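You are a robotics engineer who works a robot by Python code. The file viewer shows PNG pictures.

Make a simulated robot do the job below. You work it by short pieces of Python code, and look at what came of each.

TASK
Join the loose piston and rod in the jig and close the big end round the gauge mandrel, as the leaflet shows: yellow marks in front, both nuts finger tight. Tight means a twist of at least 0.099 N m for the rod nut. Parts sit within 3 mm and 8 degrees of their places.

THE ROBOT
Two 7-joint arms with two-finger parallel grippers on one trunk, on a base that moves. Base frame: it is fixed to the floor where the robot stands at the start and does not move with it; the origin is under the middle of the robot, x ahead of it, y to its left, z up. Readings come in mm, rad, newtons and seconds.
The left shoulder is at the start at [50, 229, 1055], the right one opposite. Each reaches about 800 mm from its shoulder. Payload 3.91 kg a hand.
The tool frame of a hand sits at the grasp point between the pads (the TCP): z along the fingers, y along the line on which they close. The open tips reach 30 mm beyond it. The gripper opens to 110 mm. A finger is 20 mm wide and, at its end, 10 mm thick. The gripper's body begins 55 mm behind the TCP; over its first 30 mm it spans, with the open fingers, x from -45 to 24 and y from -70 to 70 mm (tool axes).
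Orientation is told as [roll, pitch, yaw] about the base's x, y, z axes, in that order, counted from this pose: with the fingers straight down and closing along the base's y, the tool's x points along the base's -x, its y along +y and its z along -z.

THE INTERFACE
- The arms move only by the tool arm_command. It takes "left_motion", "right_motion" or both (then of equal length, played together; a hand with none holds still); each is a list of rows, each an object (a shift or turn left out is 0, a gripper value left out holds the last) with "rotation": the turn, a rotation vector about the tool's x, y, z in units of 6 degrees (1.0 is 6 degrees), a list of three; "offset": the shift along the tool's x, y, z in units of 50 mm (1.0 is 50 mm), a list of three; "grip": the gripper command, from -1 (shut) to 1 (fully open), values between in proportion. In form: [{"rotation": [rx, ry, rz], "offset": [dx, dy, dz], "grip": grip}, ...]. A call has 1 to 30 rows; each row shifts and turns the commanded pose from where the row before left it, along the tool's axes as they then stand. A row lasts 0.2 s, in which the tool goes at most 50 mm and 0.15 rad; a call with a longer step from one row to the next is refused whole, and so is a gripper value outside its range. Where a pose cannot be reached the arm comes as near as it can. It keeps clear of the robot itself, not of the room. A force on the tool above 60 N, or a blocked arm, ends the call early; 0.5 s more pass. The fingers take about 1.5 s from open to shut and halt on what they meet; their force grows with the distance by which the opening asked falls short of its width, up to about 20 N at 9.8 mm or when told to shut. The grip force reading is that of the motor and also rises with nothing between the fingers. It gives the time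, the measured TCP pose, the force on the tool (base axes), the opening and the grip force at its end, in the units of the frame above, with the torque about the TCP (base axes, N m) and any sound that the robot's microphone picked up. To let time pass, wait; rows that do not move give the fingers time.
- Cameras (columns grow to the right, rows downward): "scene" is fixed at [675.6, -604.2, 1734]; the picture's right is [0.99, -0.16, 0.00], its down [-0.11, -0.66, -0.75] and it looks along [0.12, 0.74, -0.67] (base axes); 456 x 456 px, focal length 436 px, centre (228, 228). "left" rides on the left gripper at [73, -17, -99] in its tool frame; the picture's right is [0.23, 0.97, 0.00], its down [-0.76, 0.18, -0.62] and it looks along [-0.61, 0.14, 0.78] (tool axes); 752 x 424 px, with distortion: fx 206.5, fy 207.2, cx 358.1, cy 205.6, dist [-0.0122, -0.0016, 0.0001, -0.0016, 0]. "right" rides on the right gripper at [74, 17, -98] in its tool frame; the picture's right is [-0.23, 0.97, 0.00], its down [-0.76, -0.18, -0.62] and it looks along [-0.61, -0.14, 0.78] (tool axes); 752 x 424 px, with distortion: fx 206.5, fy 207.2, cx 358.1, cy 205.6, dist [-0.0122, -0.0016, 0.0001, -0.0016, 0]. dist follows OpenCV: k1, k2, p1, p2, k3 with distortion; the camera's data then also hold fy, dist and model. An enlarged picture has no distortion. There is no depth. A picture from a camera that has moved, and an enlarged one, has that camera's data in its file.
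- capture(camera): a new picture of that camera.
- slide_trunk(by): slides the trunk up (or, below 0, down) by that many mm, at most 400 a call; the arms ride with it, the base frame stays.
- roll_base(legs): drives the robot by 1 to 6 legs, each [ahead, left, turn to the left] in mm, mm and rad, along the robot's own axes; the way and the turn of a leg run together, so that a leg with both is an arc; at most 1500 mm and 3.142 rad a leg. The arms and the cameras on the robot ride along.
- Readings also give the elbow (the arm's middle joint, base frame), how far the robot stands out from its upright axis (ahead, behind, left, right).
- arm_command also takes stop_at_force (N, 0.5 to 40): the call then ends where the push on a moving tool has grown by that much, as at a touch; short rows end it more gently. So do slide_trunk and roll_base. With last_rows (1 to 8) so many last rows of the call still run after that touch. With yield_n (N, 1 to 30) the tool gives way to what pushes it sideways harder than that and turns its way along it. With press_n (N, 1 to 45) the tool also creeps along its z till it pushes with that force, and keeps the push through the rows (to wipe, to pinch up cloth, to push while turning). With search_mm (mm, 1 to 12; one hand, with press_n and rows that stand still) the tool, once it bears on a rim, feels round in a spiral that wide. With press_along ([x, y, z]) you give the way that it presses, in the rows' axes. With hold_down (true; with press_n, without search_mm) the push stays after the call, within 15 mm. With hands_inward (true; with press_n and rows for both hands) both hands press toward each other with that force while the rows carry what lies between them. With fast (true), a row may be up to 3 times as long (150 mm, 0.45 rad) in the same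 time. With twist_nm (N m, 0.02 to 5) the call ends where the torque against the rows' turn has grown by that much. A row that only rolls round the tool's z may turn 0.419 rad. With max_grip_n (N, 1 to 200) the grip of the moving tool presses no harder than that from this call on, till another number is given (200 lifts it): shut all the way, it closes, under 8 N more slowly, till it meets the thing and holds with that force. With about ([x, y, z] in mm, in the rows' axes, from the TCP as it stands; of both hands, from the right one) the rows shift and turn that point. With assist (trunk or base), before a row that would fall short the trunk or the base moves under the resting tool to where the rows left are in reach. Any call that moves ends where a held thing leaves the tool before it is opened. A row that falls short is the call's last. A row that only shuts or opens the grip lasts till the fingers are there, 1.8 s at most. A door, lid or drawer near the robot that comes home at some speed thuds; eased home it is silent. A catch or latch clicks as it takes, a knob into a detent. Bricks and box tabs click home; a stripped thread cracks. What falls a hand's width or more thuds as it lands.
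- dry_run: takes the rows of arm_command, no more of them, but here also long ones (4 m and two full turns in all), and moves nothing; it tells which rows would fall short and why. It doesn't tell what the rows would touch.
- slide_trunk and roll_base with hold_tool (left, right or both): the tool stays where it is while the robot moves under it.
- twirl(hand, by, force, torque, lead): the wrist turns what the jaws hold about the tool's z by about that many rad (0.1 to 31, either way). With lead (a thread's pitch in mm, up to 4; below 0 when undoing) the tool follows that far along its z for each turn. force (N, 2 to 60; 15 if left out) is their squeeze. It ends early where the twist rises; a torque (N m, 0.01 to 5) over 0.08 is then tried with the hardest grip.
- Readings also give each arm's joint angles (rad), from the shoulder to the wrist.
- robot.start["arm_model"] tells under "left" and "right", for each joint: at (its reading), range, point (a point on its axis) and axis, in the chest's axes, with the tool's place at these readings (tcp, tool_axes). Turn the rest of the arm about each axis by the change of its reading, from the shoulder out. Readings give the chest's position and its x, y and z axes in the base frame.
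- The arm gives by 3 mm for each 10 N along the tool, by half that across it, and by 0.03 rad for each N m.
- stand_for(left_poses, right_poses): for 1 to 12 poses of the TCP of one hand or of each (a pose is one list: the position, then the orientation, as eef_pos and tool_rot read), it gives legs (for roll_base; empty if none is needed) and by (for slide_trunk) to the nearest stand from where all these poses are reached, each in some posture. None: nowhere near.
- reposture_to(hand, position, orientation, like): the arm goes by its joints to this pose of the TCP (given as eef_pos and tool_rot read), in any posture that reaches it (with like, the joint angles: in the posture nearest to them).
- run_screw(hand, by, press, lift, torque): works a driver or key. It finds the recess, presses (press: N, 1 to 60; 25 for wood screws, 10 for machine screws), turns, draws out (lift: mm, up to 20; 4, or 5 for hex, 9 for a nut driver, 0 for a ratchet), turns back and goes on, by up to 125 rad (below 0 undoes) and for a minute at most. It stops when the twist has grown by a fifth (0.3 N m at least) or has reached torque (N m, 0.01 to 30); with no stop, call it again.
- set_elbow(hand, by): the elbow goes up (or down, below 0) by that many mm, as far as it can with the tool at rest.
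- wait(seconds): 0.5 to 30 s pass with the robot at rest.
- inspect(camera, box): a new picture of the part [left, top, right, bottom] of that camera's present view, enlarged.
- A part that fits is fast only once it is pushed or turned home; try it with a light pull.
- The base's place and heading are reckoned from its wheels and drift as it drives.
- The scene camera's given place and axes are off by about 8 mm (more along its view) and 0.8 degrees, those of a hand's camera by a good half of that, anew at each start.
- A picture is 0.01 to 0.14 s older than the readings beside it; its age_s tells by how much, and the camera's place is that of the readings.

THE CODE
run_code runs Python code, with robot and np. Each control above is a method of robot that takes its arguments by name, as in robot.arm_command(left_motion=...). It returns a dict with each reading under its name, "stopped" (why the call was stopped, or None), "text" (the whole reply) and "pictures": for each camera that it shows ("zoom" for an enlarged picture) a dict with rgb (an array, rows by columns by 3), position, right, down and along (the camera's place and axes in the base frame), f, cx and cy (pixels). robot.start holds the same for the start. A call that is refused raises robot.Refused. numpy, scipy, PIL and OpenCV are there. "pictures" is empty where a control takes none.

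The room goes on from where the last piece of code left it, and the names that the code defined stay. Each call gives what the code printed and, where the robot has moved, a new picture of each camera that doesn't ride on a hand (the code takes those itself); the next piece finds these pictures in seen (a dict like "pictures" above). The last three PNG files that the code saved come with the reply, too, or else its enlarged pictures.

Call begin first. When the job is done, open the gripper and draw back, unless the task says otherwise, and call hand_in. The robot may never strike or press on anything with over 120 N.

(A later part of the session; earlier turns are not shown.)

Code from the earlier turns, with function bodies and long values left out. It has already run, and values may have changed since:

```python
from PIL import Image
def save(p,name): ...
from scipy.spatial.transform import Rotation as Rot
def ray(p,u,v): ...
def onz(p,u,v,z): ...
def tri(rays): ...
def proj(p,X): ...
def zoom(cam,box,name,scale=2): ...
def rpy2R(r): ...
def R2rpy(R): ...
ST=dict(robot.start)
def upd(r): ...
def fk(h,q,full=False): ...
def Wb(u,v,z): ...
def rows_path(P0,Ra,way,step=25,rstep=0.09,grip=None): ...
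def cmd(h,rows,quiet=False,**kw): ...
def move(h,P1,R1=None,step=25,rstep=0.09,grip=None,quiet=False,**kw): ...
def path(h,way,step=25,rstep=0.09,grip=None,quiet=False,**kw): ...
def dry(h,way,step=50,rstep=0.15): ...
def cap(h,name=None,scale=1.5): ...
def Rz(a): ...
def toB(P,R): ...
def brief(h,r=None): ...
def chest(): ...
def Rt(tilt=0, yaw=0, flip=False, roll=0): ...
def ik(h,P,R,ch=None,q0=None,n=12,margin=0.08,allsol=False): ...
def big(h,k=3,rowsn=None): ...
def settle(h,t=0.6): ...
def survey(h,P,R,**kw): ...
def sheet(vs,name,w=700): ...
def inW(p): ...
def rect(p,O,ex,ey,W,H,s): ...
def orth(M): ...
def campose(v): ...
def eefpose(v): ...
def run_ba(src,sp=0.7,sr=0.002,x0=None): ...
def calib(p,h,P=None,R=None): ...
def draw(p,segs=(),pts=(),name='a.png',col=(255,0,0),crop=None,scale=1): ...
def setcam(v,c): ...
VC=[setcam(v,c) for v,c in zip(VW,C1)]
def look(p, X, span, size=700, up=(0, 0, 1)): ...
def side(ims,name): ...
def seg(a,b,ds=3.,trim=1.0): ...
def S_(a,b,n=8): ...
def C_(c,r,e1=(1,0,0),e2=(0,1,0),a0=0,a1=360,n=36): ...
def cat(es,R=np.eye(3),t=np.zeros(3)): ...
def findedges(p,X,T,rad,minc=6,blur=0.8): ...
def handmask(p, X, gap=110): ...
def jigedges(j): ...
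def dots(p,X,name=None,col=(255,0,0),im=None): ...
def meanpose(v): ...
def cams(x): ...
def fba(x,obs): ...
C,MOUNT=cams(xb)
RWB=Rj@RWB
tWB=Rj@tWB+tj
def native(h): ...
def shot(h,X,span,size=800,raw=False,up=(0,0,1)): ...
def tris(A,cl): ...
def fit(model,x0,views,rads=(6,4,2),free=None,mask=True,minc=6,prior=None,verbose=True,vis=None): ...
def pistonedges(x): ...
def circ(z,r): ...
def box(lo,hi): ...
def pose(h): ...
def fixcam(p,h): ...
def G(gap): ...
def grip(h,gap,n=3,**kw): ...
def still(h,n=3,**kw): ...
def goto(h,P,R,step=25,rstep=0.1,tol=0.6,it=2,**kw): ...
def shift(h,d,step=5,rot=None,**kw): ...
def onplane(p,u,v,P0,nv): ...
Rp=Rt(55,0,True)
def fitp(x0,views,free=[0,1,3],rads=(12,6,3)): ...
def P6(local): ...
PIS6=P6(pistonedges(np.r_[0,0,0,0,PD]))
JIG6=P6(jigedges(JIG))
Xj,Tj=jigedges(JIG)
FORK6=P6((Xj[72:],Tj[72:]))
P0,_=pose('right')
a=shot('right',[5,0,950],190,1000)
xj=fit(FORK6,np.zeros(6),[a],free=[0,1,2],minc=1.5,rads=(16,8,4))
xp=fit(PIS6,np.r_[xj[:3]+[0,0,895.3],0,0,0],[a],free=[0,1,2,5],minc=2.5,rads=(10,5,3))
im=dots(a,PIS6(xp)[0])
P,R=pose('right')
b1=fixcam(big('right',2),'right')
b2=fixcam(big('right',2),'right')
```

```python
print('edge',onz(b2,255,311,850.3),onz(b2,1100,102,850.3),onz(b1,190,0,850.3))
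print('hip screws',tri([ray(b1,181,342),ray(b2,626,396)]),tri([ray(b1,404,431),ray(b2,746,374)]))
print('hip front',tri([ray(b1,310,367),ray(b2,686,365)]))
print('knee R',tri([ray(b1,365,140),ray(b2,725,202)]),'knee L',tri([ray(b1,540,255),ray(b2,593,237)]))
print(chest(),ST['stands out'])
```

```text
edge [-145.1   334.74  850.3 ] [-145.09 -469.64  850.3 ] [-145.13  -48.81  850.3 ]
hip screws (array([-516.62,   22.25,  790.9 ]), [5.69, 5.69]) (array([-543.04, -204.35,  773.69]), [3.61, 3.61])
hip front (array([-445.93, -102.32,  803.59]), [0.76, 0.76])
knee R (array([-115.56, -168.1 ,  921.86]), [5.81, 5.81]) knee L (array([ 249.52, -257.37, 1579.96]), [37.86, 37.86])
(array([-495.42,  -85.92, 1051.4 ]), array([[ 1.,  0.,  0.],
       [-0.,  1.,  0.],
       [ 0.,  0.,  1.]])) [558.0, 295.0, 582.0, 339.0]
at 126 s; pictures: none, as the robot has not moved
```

```python
path('right',[([-130,-260,1090],Rt(40,20,True))],step=30,rstep=0.12)
move('left',[-120,130,1130],Rt(45,-20,True),step=30,rstep=0.12)
r=upd(robot.roll_base(legs=[[145,0,0]],stop_at_force=10));brief('left',r);settle('left',1.5);print(chest(),ST['robot x, y, heading'])
```

```text
right P [-127.81 -257.94 1091.49] z [0.608, 0.219, -0.763] y [0.34, -0.941, 0.001] F [ 0.2 -0.  -0.3] M [0.011, -0.02, -0.03] gap 108.0 gf 0.1 t 128.1 
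left P [-119.97  130.06 1127.48] z [0.665, -0.24, -0.707] y [-0.344, -0.939, -0.006] F [ 0.3  0.8 -0.6] M [-0.02, -0.011, 0.03] gap 109.9 gf 0.0 t 129.3 
left P [  21.36  130.49 1127.73] z [0.666, -0.239, -0.707] y [-0.343, -0.939, -0.005] F [ 0.3 -0.1 -1. ] M [0.008, -0.006, 0.0] gap 109.9 gf 0.1 t 132.6 
(array([-352.75,  -86.41, 1052.  ]), array([[ 1.,  0.,  0.],
       [-0.,  1.,  0.],
       [ 0.,  0.,  1.]])) [410.2, -109.5, 0.609]
at 134 s; pictures: scene
```

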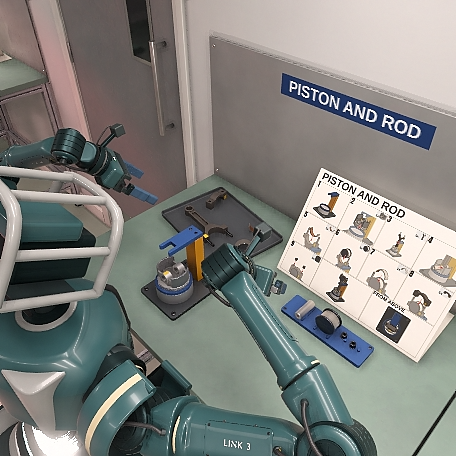

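```python
def rectE(x,n=8):
    u0,u1,v0,v1,z,yaw=x;c=np.array([(u0+u1)/2,(v0+v1)/2,0]);a=(u1-u0)/2;b=(v1-v0)/2
    return cat([S_((-a,-b,z),(-a,b,z),n),S_((a,-b,z),(a,b,z),n),S_((-a,-b,z),(a,-b,z),n),S_((-a,b,z),(a,b,z),n)],Rz(np.radians(yaw)),c)
for v in VC: v['gap']=110
PL=fit(rectE,[-60,98,-67,67,858.3,0],VC,free=[0,1,2,3],rads=(5,3,2),minc=4)
RK=fit(rectE,[152,218,-465,-236.6,858.3,0],VC,free=[0,1,2,3,4,5],rads=(4,3,2),minc=4)
side([dots(a,np.vstack([rectE(PL)[0],rectE(RK)[0]])) for a in (look(VC[12],[20,0,860],220,700),look(VC[11],[185,-350,860],280,700))],'a.png')
for h,nm in (('left','b.png'),('right','c.png')):
    p=fixcam(big(h,2,2),h);globals()['reg_'+h]=p
    dots(p,np.vstack([rectE(PL)[0],rectE(RK)[0],Xj]),nm)
```

```text
fit [-60.01, 100.7, -69.6, 70.65, 858.3, 0.0] n 131 med 0.16
fit [150.9, 219.15, -466.06, -235.75, 859.3, 0.01] n 316 med 0.1
at 134 s; pictures: a.png, b.png, c.png
```

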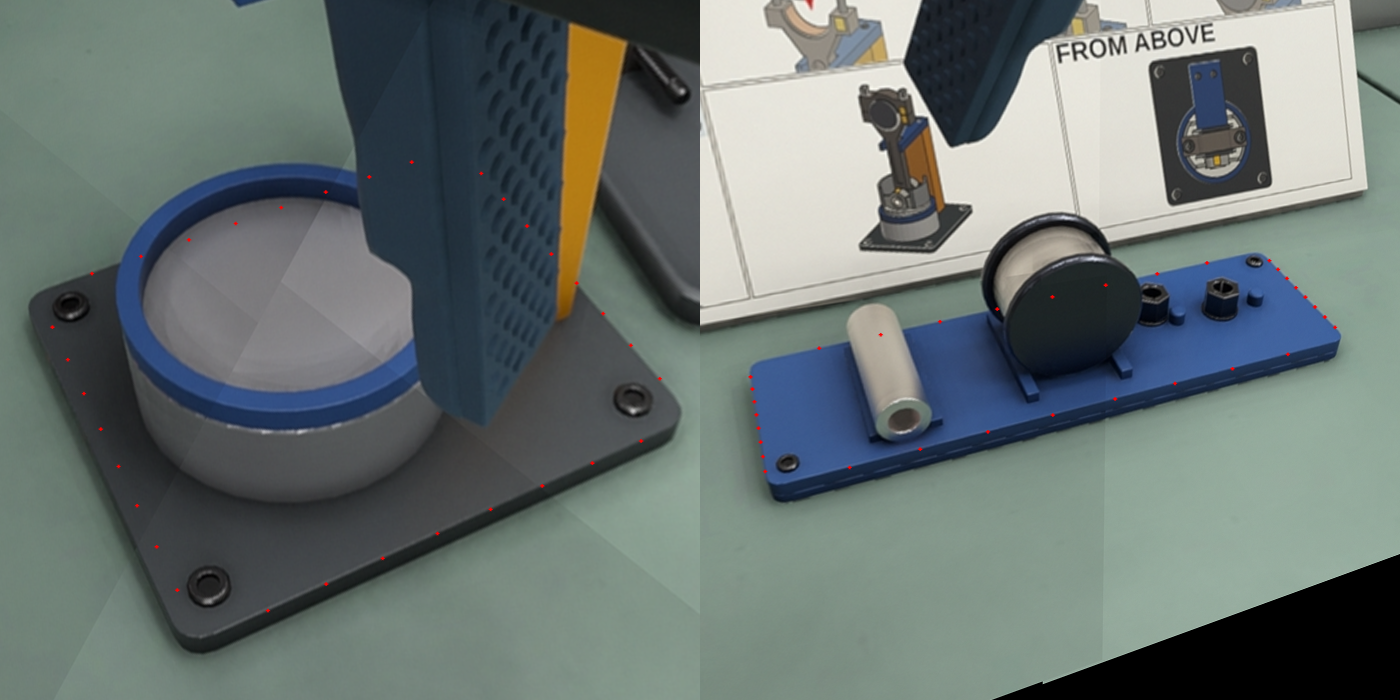

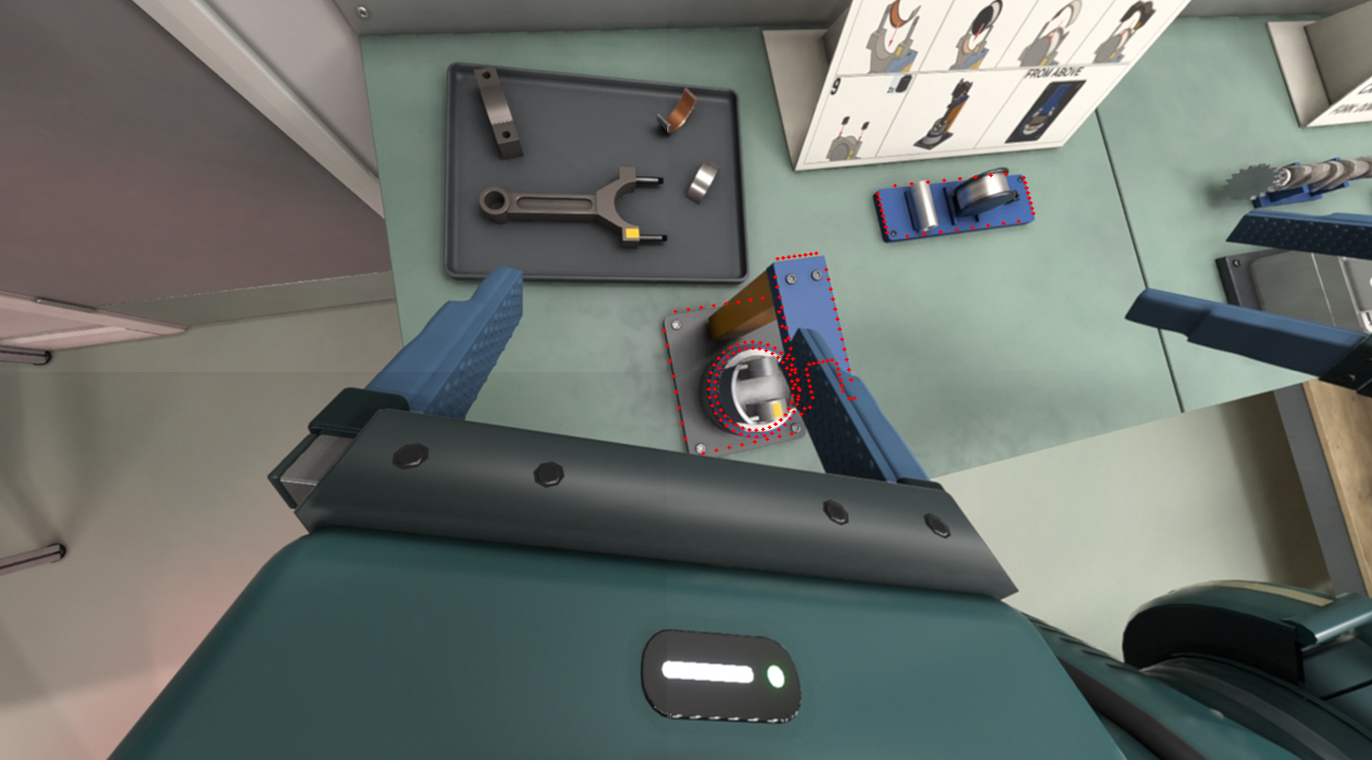

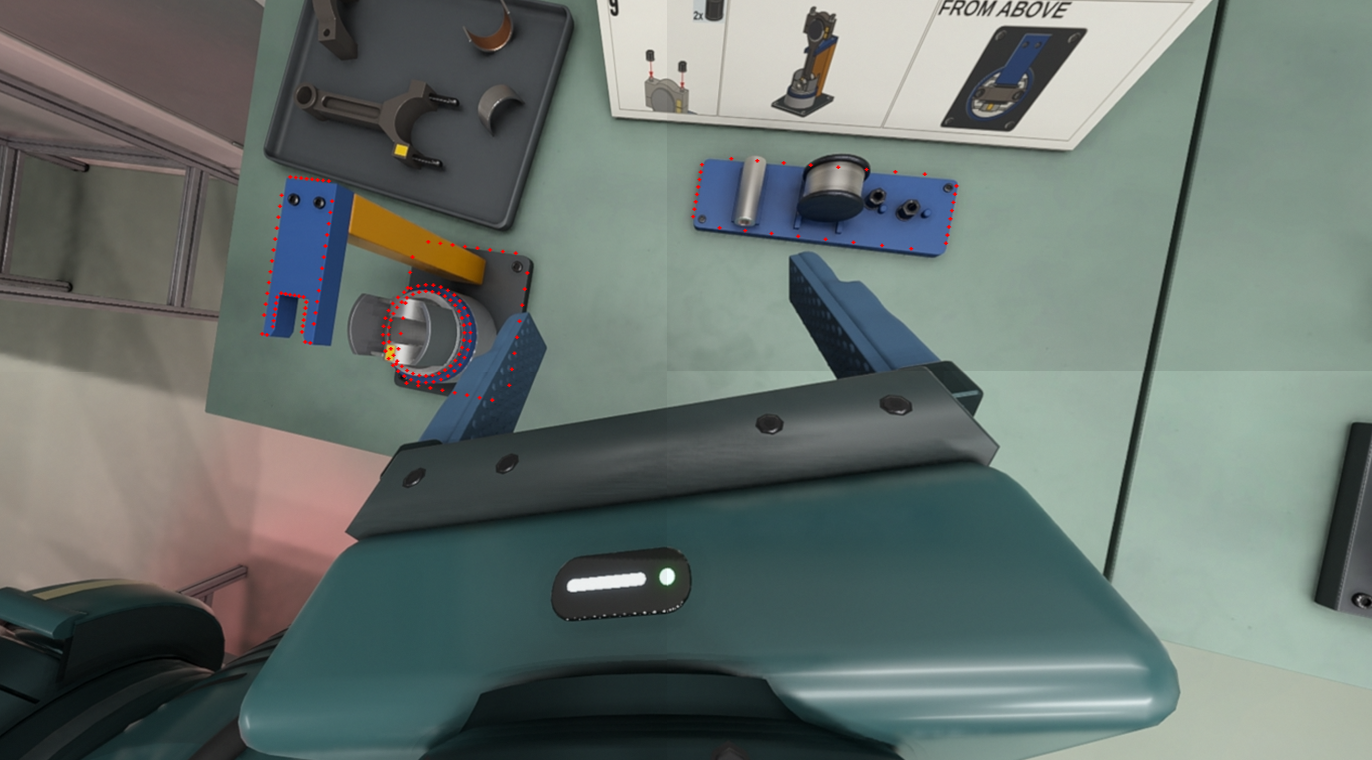

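```python
LAND=P6(cat([(Xj[72:],Tj[72:]),rectE(PL),rectE(RK,12)]))
def register(views,rads=(6,4,2)):
    global RWB,tWB
    x=fit(LAND,np.zeros(6),views,free=[0,1,5],rads=rads,minc=4)
    Rr=Rz(-np.radians(x[5]));tr=-Rr@x[:3]
    RWB=Rr@RWB;tWB=Rr@tWB+tr
    for v in views:
        for w in [v]+([v['raw']] if 'raw' in v else []):
            w['position']=Rr@w['position']+tr
            for k in ('right','down','along'): w[k]=Rr@w[k]
    return x
for p in (reg_left,reg_right): fit(LAND,np.zeros(6),[p],free=[0,1,5],minc=4)
register([reg_left,reg_right])
def rodlocal(d,s=1):
    L,t,rs,Rs,rb,W,hb,xn,wn,ts,w0=d;z=s*t/2
    es=[C_((0,0,z),rs,n=20),C_((0,0,z),Rs,n=24),C_((L,0,z),rb,a0=95,a1=265,n=16)]
    for y in (1,-1):
        es+=[S_((L,y*rb,z),(L,y*W,z),4),S_((L,y*W,z),(L-hb,y*W,z),4),S_((L-hb,y*W,z),(L-hb,y*30,z),3),S_((xn,y*wn,z),(L-hb,y*29,z),5),S_((18,y*w0,s*ts/2),(xn-2,y*wn,s*ts/2),10)]
    return cat(es)
def rodflat(x):
    X,T=rodlocal(x[4:]);R=Rz(np.radians(x[3]));return X@R.T+x[:3],T@R.T
rl=shot('left',[232,140,865],240,1100,up=(1,0,0));rr=shot('right',[232,140,865],240,1100)
RV=[rl,rr]+[look(VC[i],[232,140,865],240,900) for i in (1,17,6)]
x0=[243.1,224.7,864.3,-97.9,149.2,22,10.25,15,25.2,42.5,20,104,12,16,9.5]
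ROD=fit(rodflat,x0,RV,free=[0,1,2,3,4,6,7,8,9,10,11,12,13,14],rads=(8,5,3),minc=1.5,mask=False)
dots(rl,rodflat(ROD)[0],'a.png');dots(rr,rodflat(ROD)[0],'b.png')
```

```text
fit [-2.23, -0.85, 0.0, 0.0, 0.0, 0.04] n 40 med 0.33
fit [-1.09, -1.52, 0.0, 0.0, 0.0, -0.19] n 78 med 0.15
fit [-1.41, -1.26, 0.0, 0.0, 0.0, -0.13] n 117 med 0.45
fit [243.07, 224.95, 863.9, -97.35, 148.41, 22.0, 10.14, 15.11, 25.28, 42.15, 18.08, 102.7, 11.1, 15.17, 11.12] n 306 med 0.37
at 134 s; pictures: a.png, b.png
```

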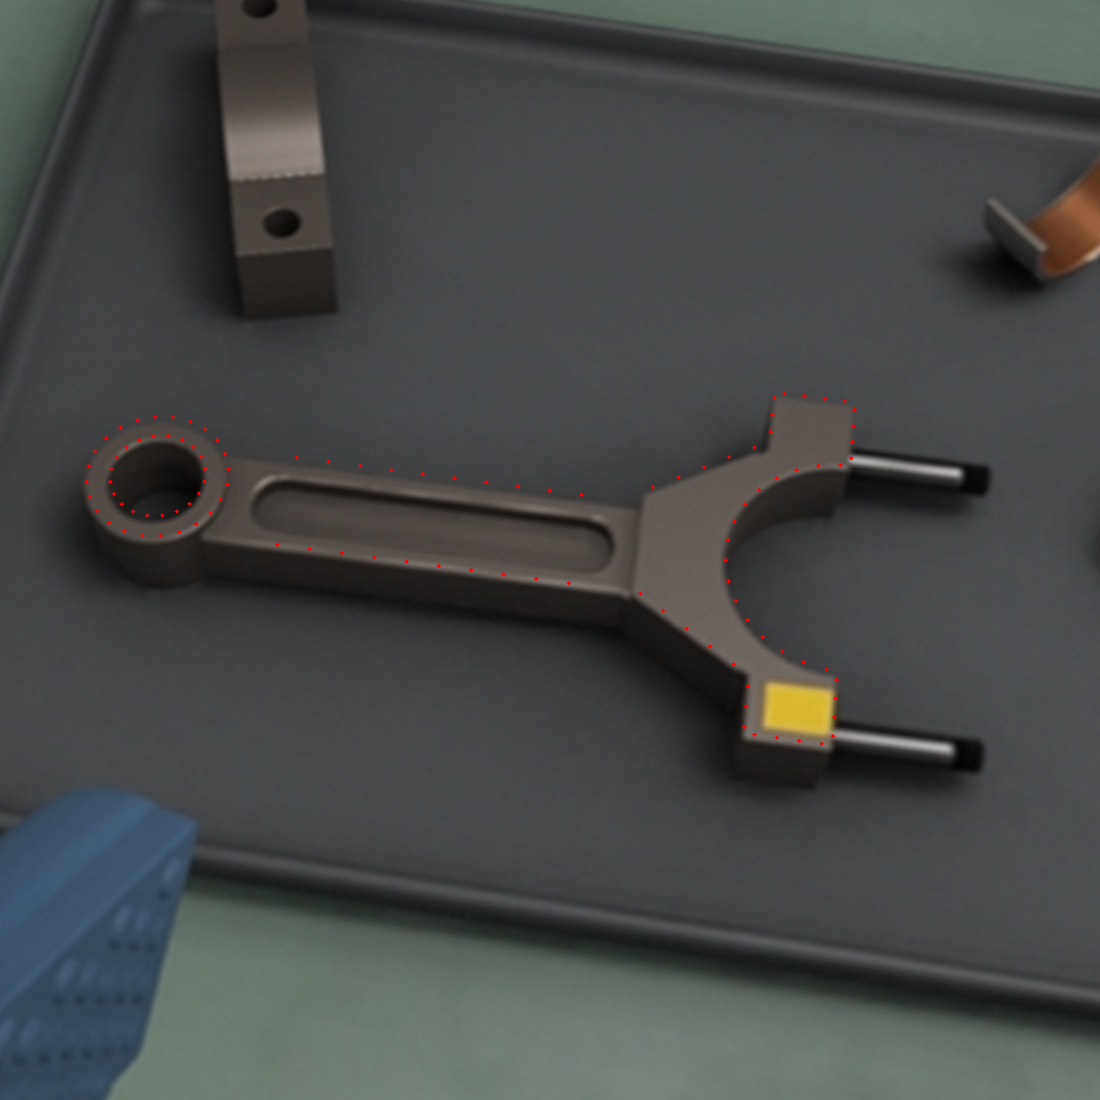

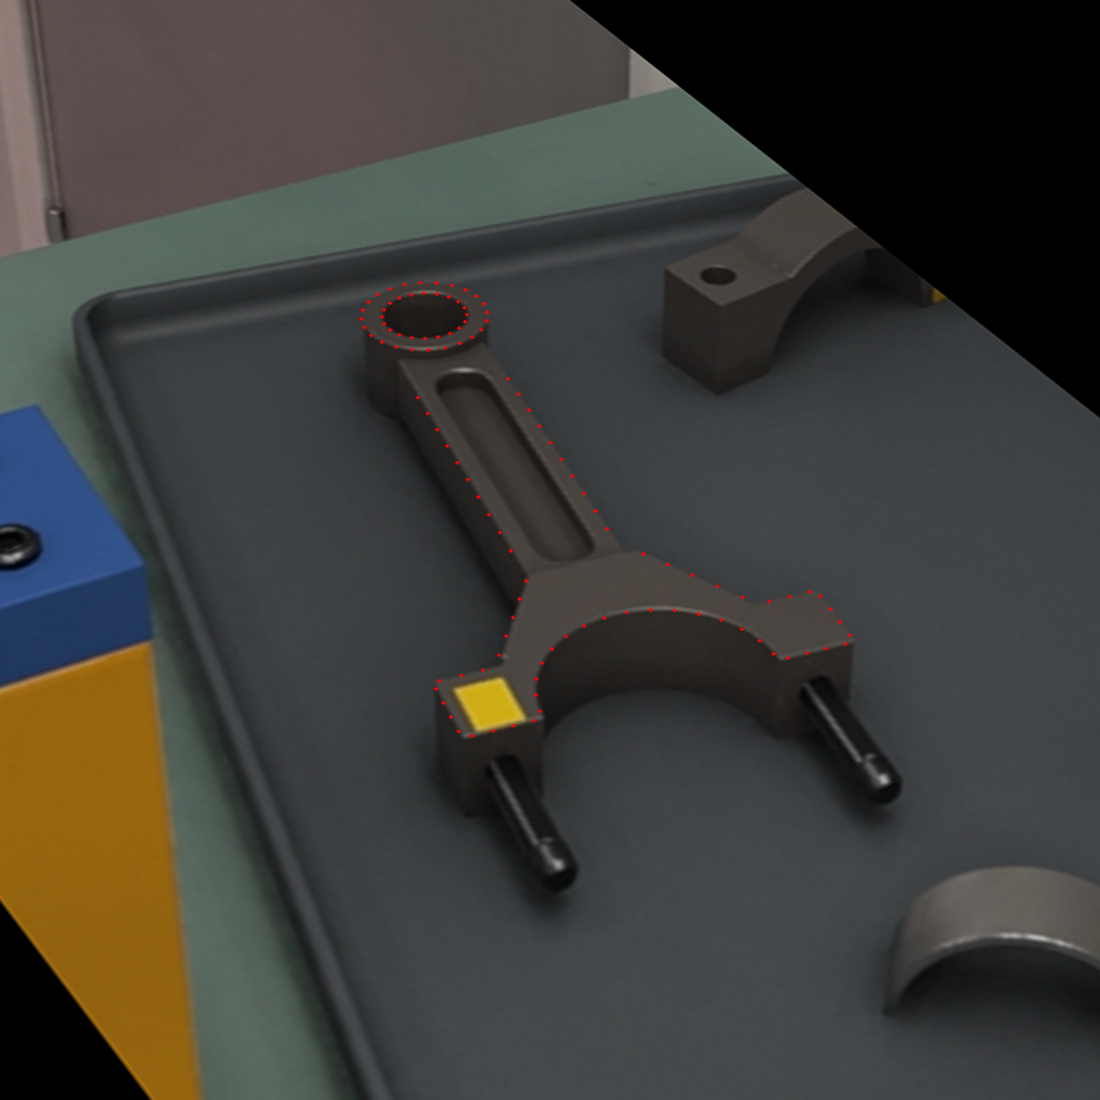

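```python
RD=ROD[4:].copy();RD[0]=148.3;RD[8]=RD[10]=11.05
ra=Rz(np.radians(ROD[3]))[:,0];BC=ROD[:3]+ra*139.3
Rr=Rt(-20,ROD[3],True);Pr=BC+ra*8.2;Pr[2]=886.8
def armclear(h,boxes):
    cp,cR=chest();P,R,pts=fk(h,ST[h+'_joint angles'],True);pts=[cR@p+cp for p in pts];P=cR@P+cp
    out=[]
    for a,b,r in [(pts[1],pts[3],55),(pts[3],pts[5],48),(pts[5],pts[5]+(P-pts[5])*0.5,45)]:
        X=a+(b-a)*np.linspace(0,1,30)[:,None]
        out.append(round(float(min(np.linalg.norm(np.maximum(0,np.maximum(np.array(lo)-X,X-np.array(hi))),axis=1).min() for lo,hi in boxes)-r)))
    print(h,'clear(upper,fore,wrist)',out,'elbow',pts[3],'wrist',pts[5],'q',ST[h+'_joint angles'])
JB=[((-16,-20,850),(90,20,1020.3))]
way=[([170,130,1080],Rt(10,-55,True)),(Pr+[0,0,90],Rr),(Pr,Rr)]
dry('left',way)
path('left',way[:2],step=30,rstep=0.12,grip=G(102));settle('left');armclear('left',JB)
```

```text
every row is in reach
left P [225.75  79.39 978.3 ] z [0.044, 0.341, -0.939] y [-0.992, 0.126, -0.001] F [ 0.2 -0.1  0.5] M [0.03, -0.009, -0.01] gap 102.2 gf 0.0 t 137.8 
left clear(upper,fore,wrist) [156, 105, 98] elbow [  -9.3   211.82 1139.08] wrist [ 217.66   15.44 1156.38] q [1.866, 0.284, -1.765, 1.084, -1.557, 1.815, -0.96]
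at 138 s; pictures: scene
```

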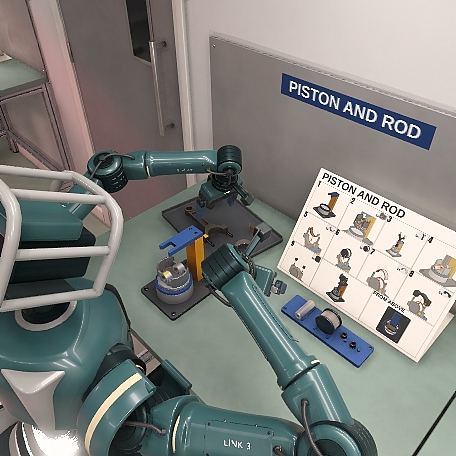

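```python
goto('left',Pr-Rr[:,2]*35,Rr,step=15);armclear('left',JB)
a=shot('left',BC+ra*-30,200,1000)
x=fit(rodflat,np.r_[ROD[:4],RD],[a],free=[0,1,2,3],rads=(10,5,3),minc=1.5);dots(a,rodflat(x)[0],'a.png')
```

```text
left P [222.54  67.06 918.78] z [0.036, 0.339, -0.94] y [-0.991, 0.134, 0.01] F [0.2 0.1 0.3] M [0.023, 0.033, -0.03] gap 102.2 gf 0.0 t 141.9 
left clear(upper,fore,wrist) [144, 63, 84] elbow [  -2.16  209.5  1111.29] wrist [ 216.32    3.5  1097.49] q [1.773, 0.276, -1.791, 1.127, -1.588, 1.737, -0.899]
fit [241.5, 225.77, 864.3, -97.19, 148.3, 22.0, 10.14, 15.11, 25.28, 42.15, 18.08, 102.7, 11.05, 15.17, 11.05] n 44 med 0.33
at 142 s; pictures: scene, a.png
```

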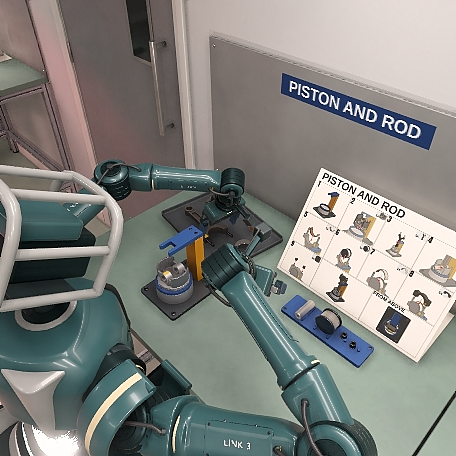

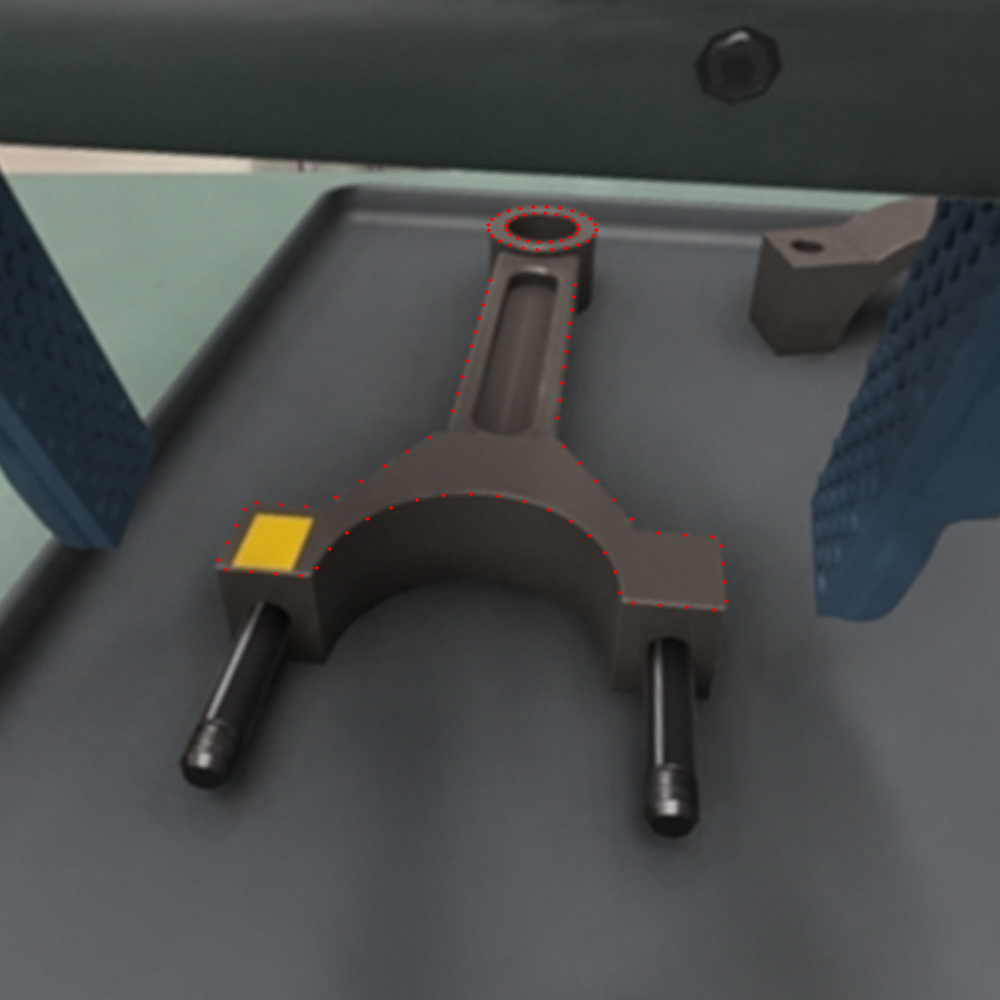

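```python
RODs=x.copy();ra=Rz(np.radians(RODs[3]))[:,0];BC=RODs[:3]+ra*139.3
Rr=Rt(-20,RODs[3],True);Pr=BC+ra*8.2;Pr[2]=887.3
goto('left',Pr,Rr,step=6,stop_at_force=8,it=1);armclear('left',JB)
grip('left',92,quiet=True);grip('left',None);still('left',4)
```

```text
left P [222.35  79.38 887.63] z [0.044, 0.34, -0.94] y [-0.992, 0.125, -0.001] F [-0.   0.3 -0.3] M [-0.019, 0.025, -0.01] gap 102.2 gf 0.0 t 145.0 
left clear(upper,fore,wrist) [148, 51, 82] elbow [  -2.57  221.08 1096.96] wrist [ 214.65   15.59 1066.16] q [1.728, 0.314, -1.813, 1.169, -1.625, 1.679, -0.871]
left P [222.36  79.31 887.63] z [0.044, 0.34, -0.94] y [-0.992, 0.125, -0.001] F [0.3 0.3 0.9] M [0.042, 0.13, 0.03] gap 83.8 gf 20.0 t 147.8 
left P [222.36  79.31 887.68] z [0.045, 0.339, -0.94] y [-0.992, 0.125, -0.002] F [ 0.9 -0.1  1.2] M [0.085, 0.087, -0.01] gap 83.8 gf 20.3 t 148.7
at 149 s; pictures: scene
```

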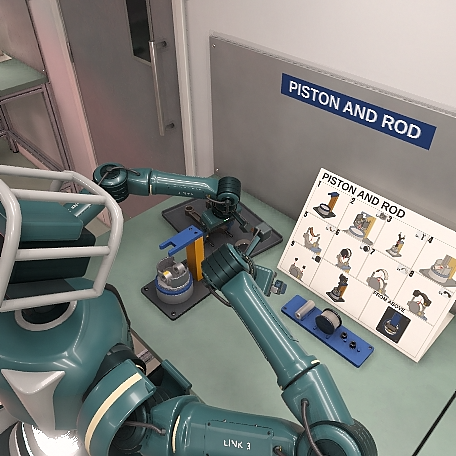

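```python
def Rrod(yaw,th): return Rz(np.radians(yaw))@Rot.from_euler('y',-np.radians(th)).as_matrix()
P,R=pose('left');Rrd=Rrod(RODs[3],0)
HT,HR=R.T@(RODs[:3]-P),R.T@Rrd     # rod in tool
def tool_for(X,Ro,HT,HR):
    Rtool=Ro@HR.T;return np.array(X,float)-Rtool@HT,Rtool
def pivot(th):
    s=th/90;yaw=RODs[3]*(1-s);t=np.radians(th)
    X=np.array([RODs[0]-30*s*s,RODs[1]-25*s*s,853.3+11*np.cos(t)+15*np.sin(t)+min(5,th/3)+25*s*s])
    return tool_for(X,Rrod(yaw,th),HT,HR)
way=[pivot(t) for t in np.arange(5,90.1,5)]
dry('left',way)
path('left',way[:4],step=8,rstep=0.05);still('left',4)
def rod6(x,Rn,s=1):
    X,T=rodlocal(RD,s);R=Rot.from_rotvec(np.radians(x[3:6])).as_matrix()@Rn;return X@R.T+x[:3],T@R.T
def rodfit(views,h='left',rads=(12,6,3),**kw):
    P,R=pose(h);Rn=R@HR;X=P+R@HT
    x=fit(lambda x:rod6(x,Rn),np.r_[X,0,0,0],views,rads=rads,minc=1.5,**kw)
    return x,Rn,X
P,R=pose('left');a=shot('left',P+R@(HT+HR@np.array([100,0,0])),200,900)
x,Rn,X=rodfit([a]);print(X);dots(a,rod6(x,Rn)[0],'a.png')
```

```text
every row is in reach
left P [271.24  96.3  947.79] z [0.001, 0.007, -1.0] y [-0.968, -0.25, -0.003] F [-0.5 -0.  -3.3] M [-0.121, -0.086, 0.01] gap 83.8 gf 19.6 t 151.6 
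left P [271.39  96.22 947.37] z [0.0, 0.007, -1.0] y [-0.968, -0.251, -0.002] F [ 0.6 -0.  -2.9] M [0.028, 0.005, 0.01] gap 83.9 gf 20.0 t 152.4 
fit [239.63, 219.54, 869.87, -3.23, -0.83, -0.07] n 33 med 0.16
[239.19 223.49 875.74]
at 152 s; pictures: scene, a.png
```

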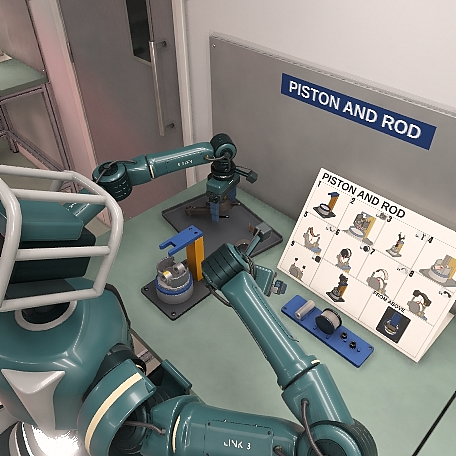

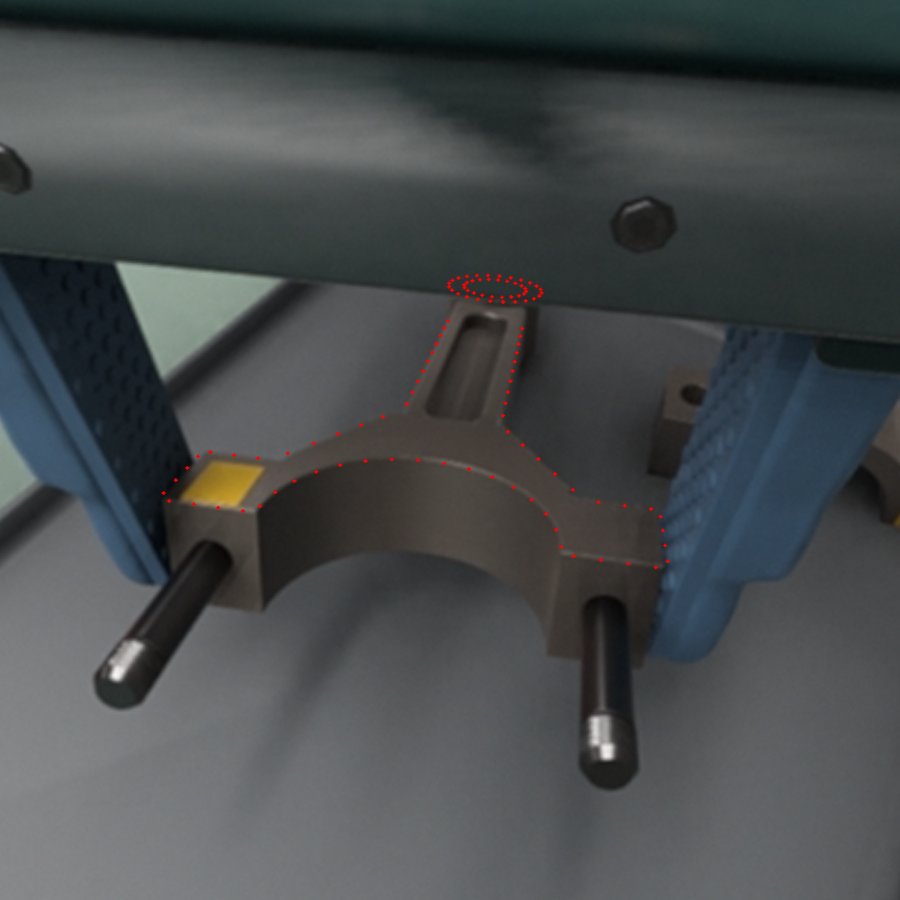

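```python
def sethold(x,Rn,h='left'):
    P,R=pose(h);Ro=Rot.from_rotvec(np.radians(x[3:6])).as_matrix()@Rn
    return R.T@(x[:3]-P),R.T@Ro,Ro
HT,HR,Ro=sethold(x,Rn);th0=np.degrees(np.arcsin(Ro[2,0]));yaw0=np.degrees(np.arctan2(Ro[1,0],Ro[0,0]));X0=x[:3].copy();print(th0,yaw0)
def pivot(th):
    s=(th-th0)/(90-th0);t=np.radians(th)
    X=np.array([X0[0],X0[1],853.3+11*np.cos(t)+15*np.sin(t)+0.7])
    return tool_for(X,Rrod(yaw0*(1-s),th),HT,HR)
way=[pivot(t) for t in np.linspace(th0+4,90,17)]
dry('left',way)
path('left',way[:9],step=10,rstep=0.06);still('left',3)
P,R=pose('left');a=shot('left',P+R@(HT+HR@np.array([110,0,0])),200,700)
x,Rn,X=rodfit([a]);print(X);dots(a,rod6(x,Rn)[0],'a.png')
```

```text
22.959129720790862 -75.59607813928129
every row is in reach
left P [ 287.33  185.48 1009.32] z [0.467, -0.338, -0.817] y [-0.582, -0.813, 0.003] F [-0.   1.  -2.7] M [0.096, 0.067, -0.02] gap 83.9 gf 19.8 t 156.5 
left P [ 287.48  185.94 1008.77] z [0.467, -0.338, -0.817] y [-0.582, -0.813, 0.004] F [ 0.1 -0.4 -2.9] M [0.091, 0.095, -0.03] gap 83.9 gf 20.4 t 157.1 
fit [238.55, 223.91, 874.46, 1.6, 0.3, 0.59] n 36 med 0.25
[239.67 219.62 871.66]
at 157 s; pictures: scene, a.png
```

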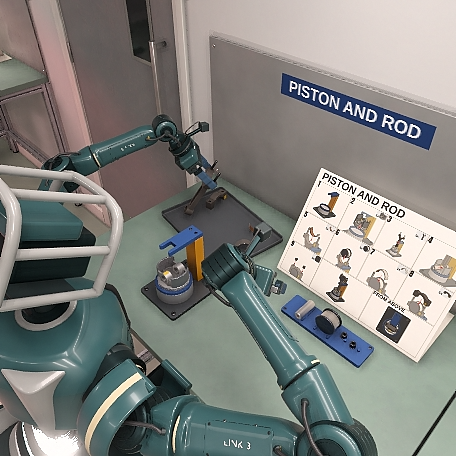

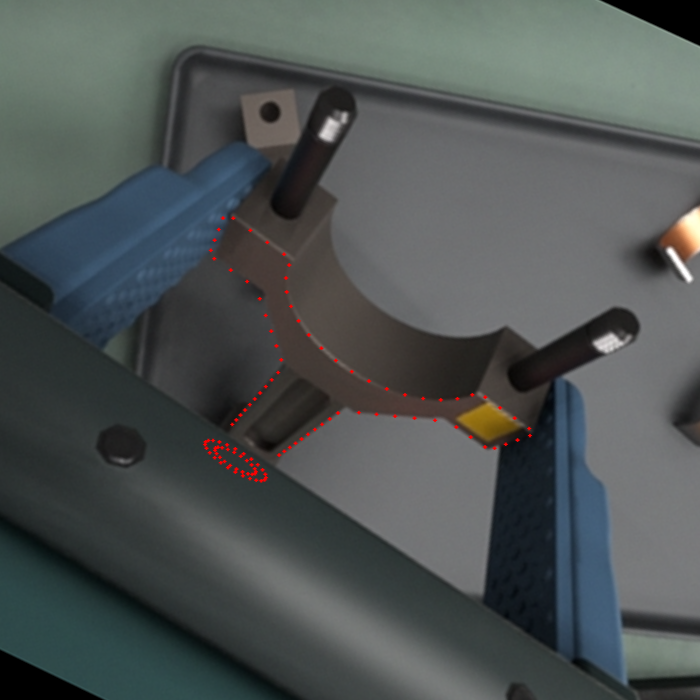

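```python
path('left',way[9:],step=10,rstep=0.06)
shift('left',[0,0,15],step=3);shift('left',[-60,-20,50],step=12);still('left',4)
P,R=pose('left');c=P+R@(HT+HR@np.array([90,0,0]))
a=shot('left',c+[0,0,30],160,700);b=shot('right',c,240,900)
x,Rn,X=rodfit([a,b]);print(X);dots(a,rod6(x,Rn)[0],'a.png');dots(b,rod6(x,Rn)[0],'b.png')
```

```text
left P [ 216.78  219.97 1017.51] z [0.921, 0.005, -0.39] y [0.006, -1.0, 0.001] F [-1.  -0.4  3.7] M [0.07, 0.012, -0.01] gap 83.9 gf 20.1 t 160.8 
left P [ 219.5   219.73 1030.1 ] z [0.917, 0.005, -0.399] y [0.006, -1.0, 0.003] F [ 0.7 -0.2 -4.3] M [0.002, 0.108, 0.01] gap 83.9 gf 20.1 t 162.0 
left P [ 159.08  200.58 1079.18] z [0.918, 0.004, -0.397] y [0.006, -1.0, 0.002] F [ 0.7 -0.4 -4.9] M [0.013, 0.088, 0.02] gap 83.9 gf 19.9 t 163.9 
left P [ 158.74  200.19 1078.63] z [0.917, 0.004, -0.398] y [0.005, -1.0, 0.002] F [ 0.8 -1.  -4.2] M [-0.039, 0.101, -0.04] gap 83.9 gf 19.5 t 164.8 
fit [178.2, 199.27, 929.34, -0.54, 0.7, -0.39] n 42 med 0.38
[180.19 199.97 931.12]
at 165 s; pictures: scene, a.png, b.png
```

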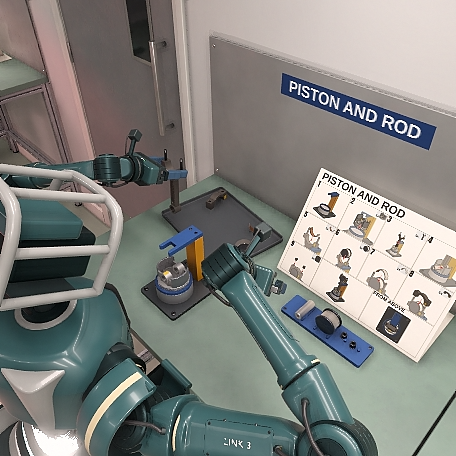

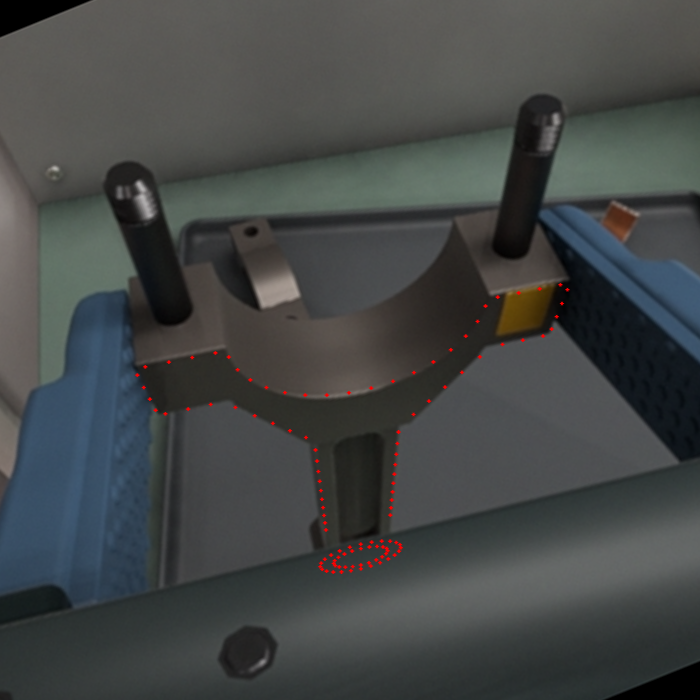

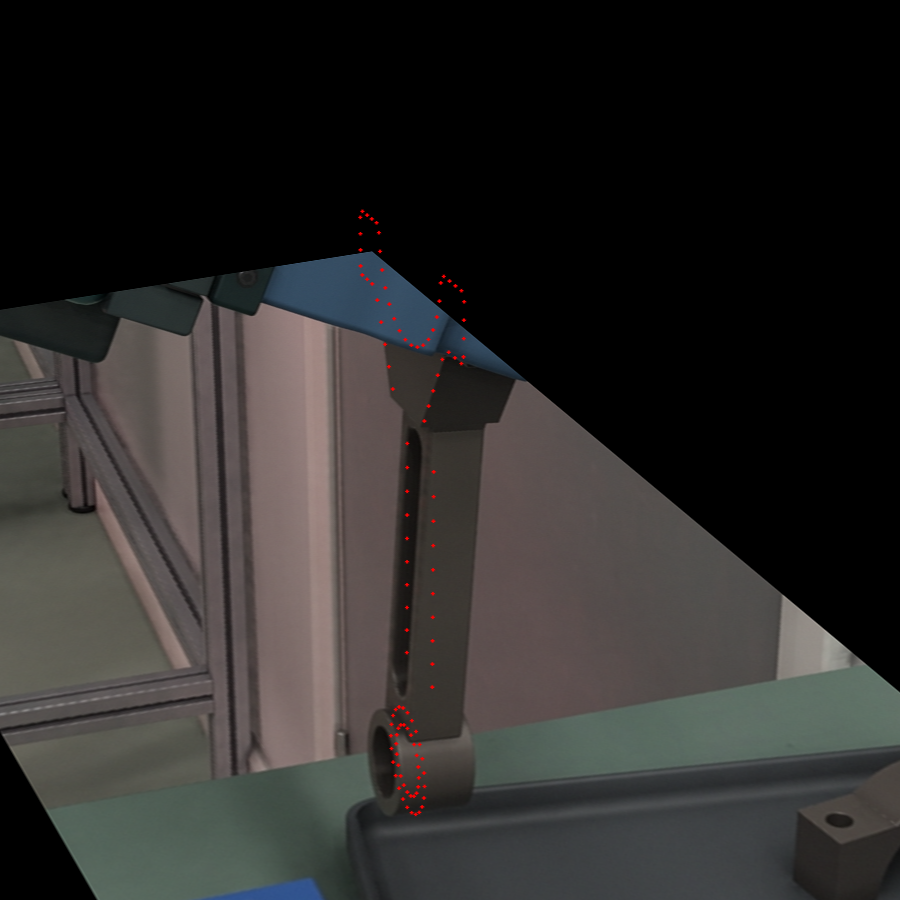

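```python
x1=x.copy();x1[0]-=7;x1[4]+=2.8
x=fit(lambda x:rod6(x,Rn),x1,[a,b],rads=(12,6,3),minc=1.2,mask=False)
side([dots(a,rod6(x,Rn)[0]),dots(b,rod6(x,Rn)[0])[200:900,100:800]],'a.png')
HT,HR,Ro=sethold(x,Rn);print(Ro)
Pn,Rn_=tool_for([120,170,965],Rrod(0,90),HT,HR);print(Pn,Rn_[:,2])
move('left',Pn,Rn_,step=12,rstep=0.03);settle('left')
r=upd(robot.roll_base(legs=[[-150,0,0]]));brief('left',r);settle('left',1.5);print(chest(),ST['robot x, y, heading'])
```

```text
fit [171.87, 201.28, 928.24, 0.25, 3.56, -0.11] n 87 med 0.52
[[ 0.06 -0.   -1.  ]
 [-0.    1.   -0.  ]
 [ 1.    0.    0.06]]
[  97.3   169.39 1114.25] [ 0.94  0.   -0.34]
left P [  94.93  169.31 1115.91] z [0.943, 0.005, -0.332] y [0.007, -1.0, 0.005] F [-0.9  0.4 -4.4] M [-0.01, 0.056, -0.01] gap 83.9 gf 19.7 t 166.7 
left P [ -53.97  166.62 1115.19] z [0.943, 0.002, -0.334] y [0.004, -1.0, 0.004] F [-0.3 -0.  -4.6] M [-0.003, 0.1, -0.02] gap 83.9 gf 20.0 t 168.9 
(array([-501.89,  -86.48, 1047.2 ]), array([[ 1.,  0.,  0.],
       [-0.,  1.,  0.],
       [-0., -0.,  1.]])) [284.8, -194.7, 0.61]
at 170 s; pictures: scene, a.png
```

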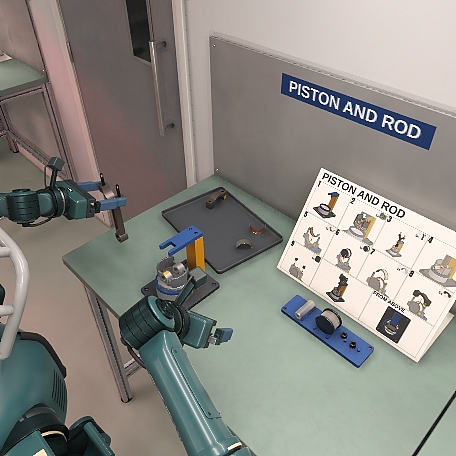

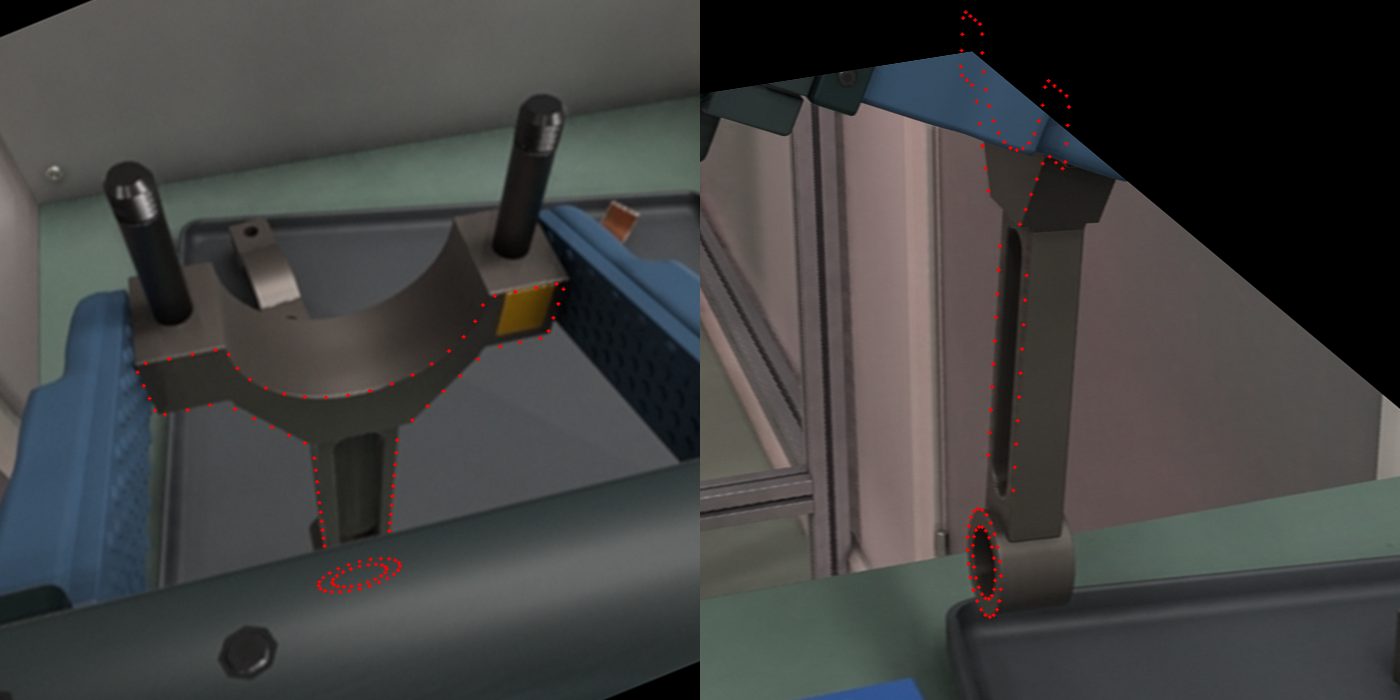

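```python
def cam_pose(h,C,R): return np.array(C,float)-R@MOUNT[h][0]
Ro_=Rt(82,72,True);Po=cam_pose('right',[-75,-225,1065],Ro_);print(Po)
dry('right',[(Po,Ro_)])
move('right',Po,Ro_,step=25,rstep=0.1);armclear('right',JB)
Pn,Rn_=tool_for([-60,0,966],Rrod(0,90),HT,HR)
P,R=pose('left')
dry('left',[([Pn[0],P[1],Pn[2]],Rn_),(Pn,Rn_),(Pn+[60,0,0],Rn_),(Pn+[60,0,-42],Rn_)])
path('left',[([Pn[0],P[1]-30,Pn[2]],Rn_),(Pn,Rn_)],step=15);settle('left',1);armclear('left',JB)
reg=[fixcam(big('left',2,1),'left'),fixcam(big('right',2,1),'right')]
for p in reg: fit(LAND,np.zeros(6),[p],free=[0,1,5],minc=4)
Image.fromarray(np.vstack([dots(p,LAND(np.zeros(6))[0]) for p in reg])).save('a.png')
```

```text
[ -60.68 -127.46  976.12]
every row is in reach
right P [ -59.91 -128.44  976.45] z [0.306, 0.941, -0.141] y [0.951, -0.309, 0.002] F [ 0.6 -1.1 -0.4] M [-0.037, -0.035, 0.0] gap 108.0 gf 0.0 t 173.3 
right clear(upper,fore,wrist) [471, 256, 165] elbow [-254.35 -543.23 1129.8 ] wrist [-118.46 -306.74 1003.24] q [2.0, 0.867, -2.262, 2.103, -1.932, -0.325, 0.389]
every row is in reach
left P [ -82.95   -1.16 1116.23] z [0.942, 0.0, -0.336] y [0.002, -1.0, 0.005] F [ 0.1 -0.6 -3.6] M [-0.001, 0.086, 0.02] gap 83.9 gf 20.1 t 176.3 
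left clear(upper,fore,wrist) [313, 238, 157] elbow [-209.16  295.59 1175.8 ] wrist [-261.31   -0.41 1180.29] q [2.026, 0.583, -1.452, 2.365, -2.257, 1.784, 1.672]
fit [1.39, -0.82, 0.0, 0.0, 0.0, -0.07] n 61 med 0.08
fit [3.44, 1.56, 0.0, 0.0, 0.0, 0.61] n 49 med 0.38
at 177 s; pictures: scene, a.png
```

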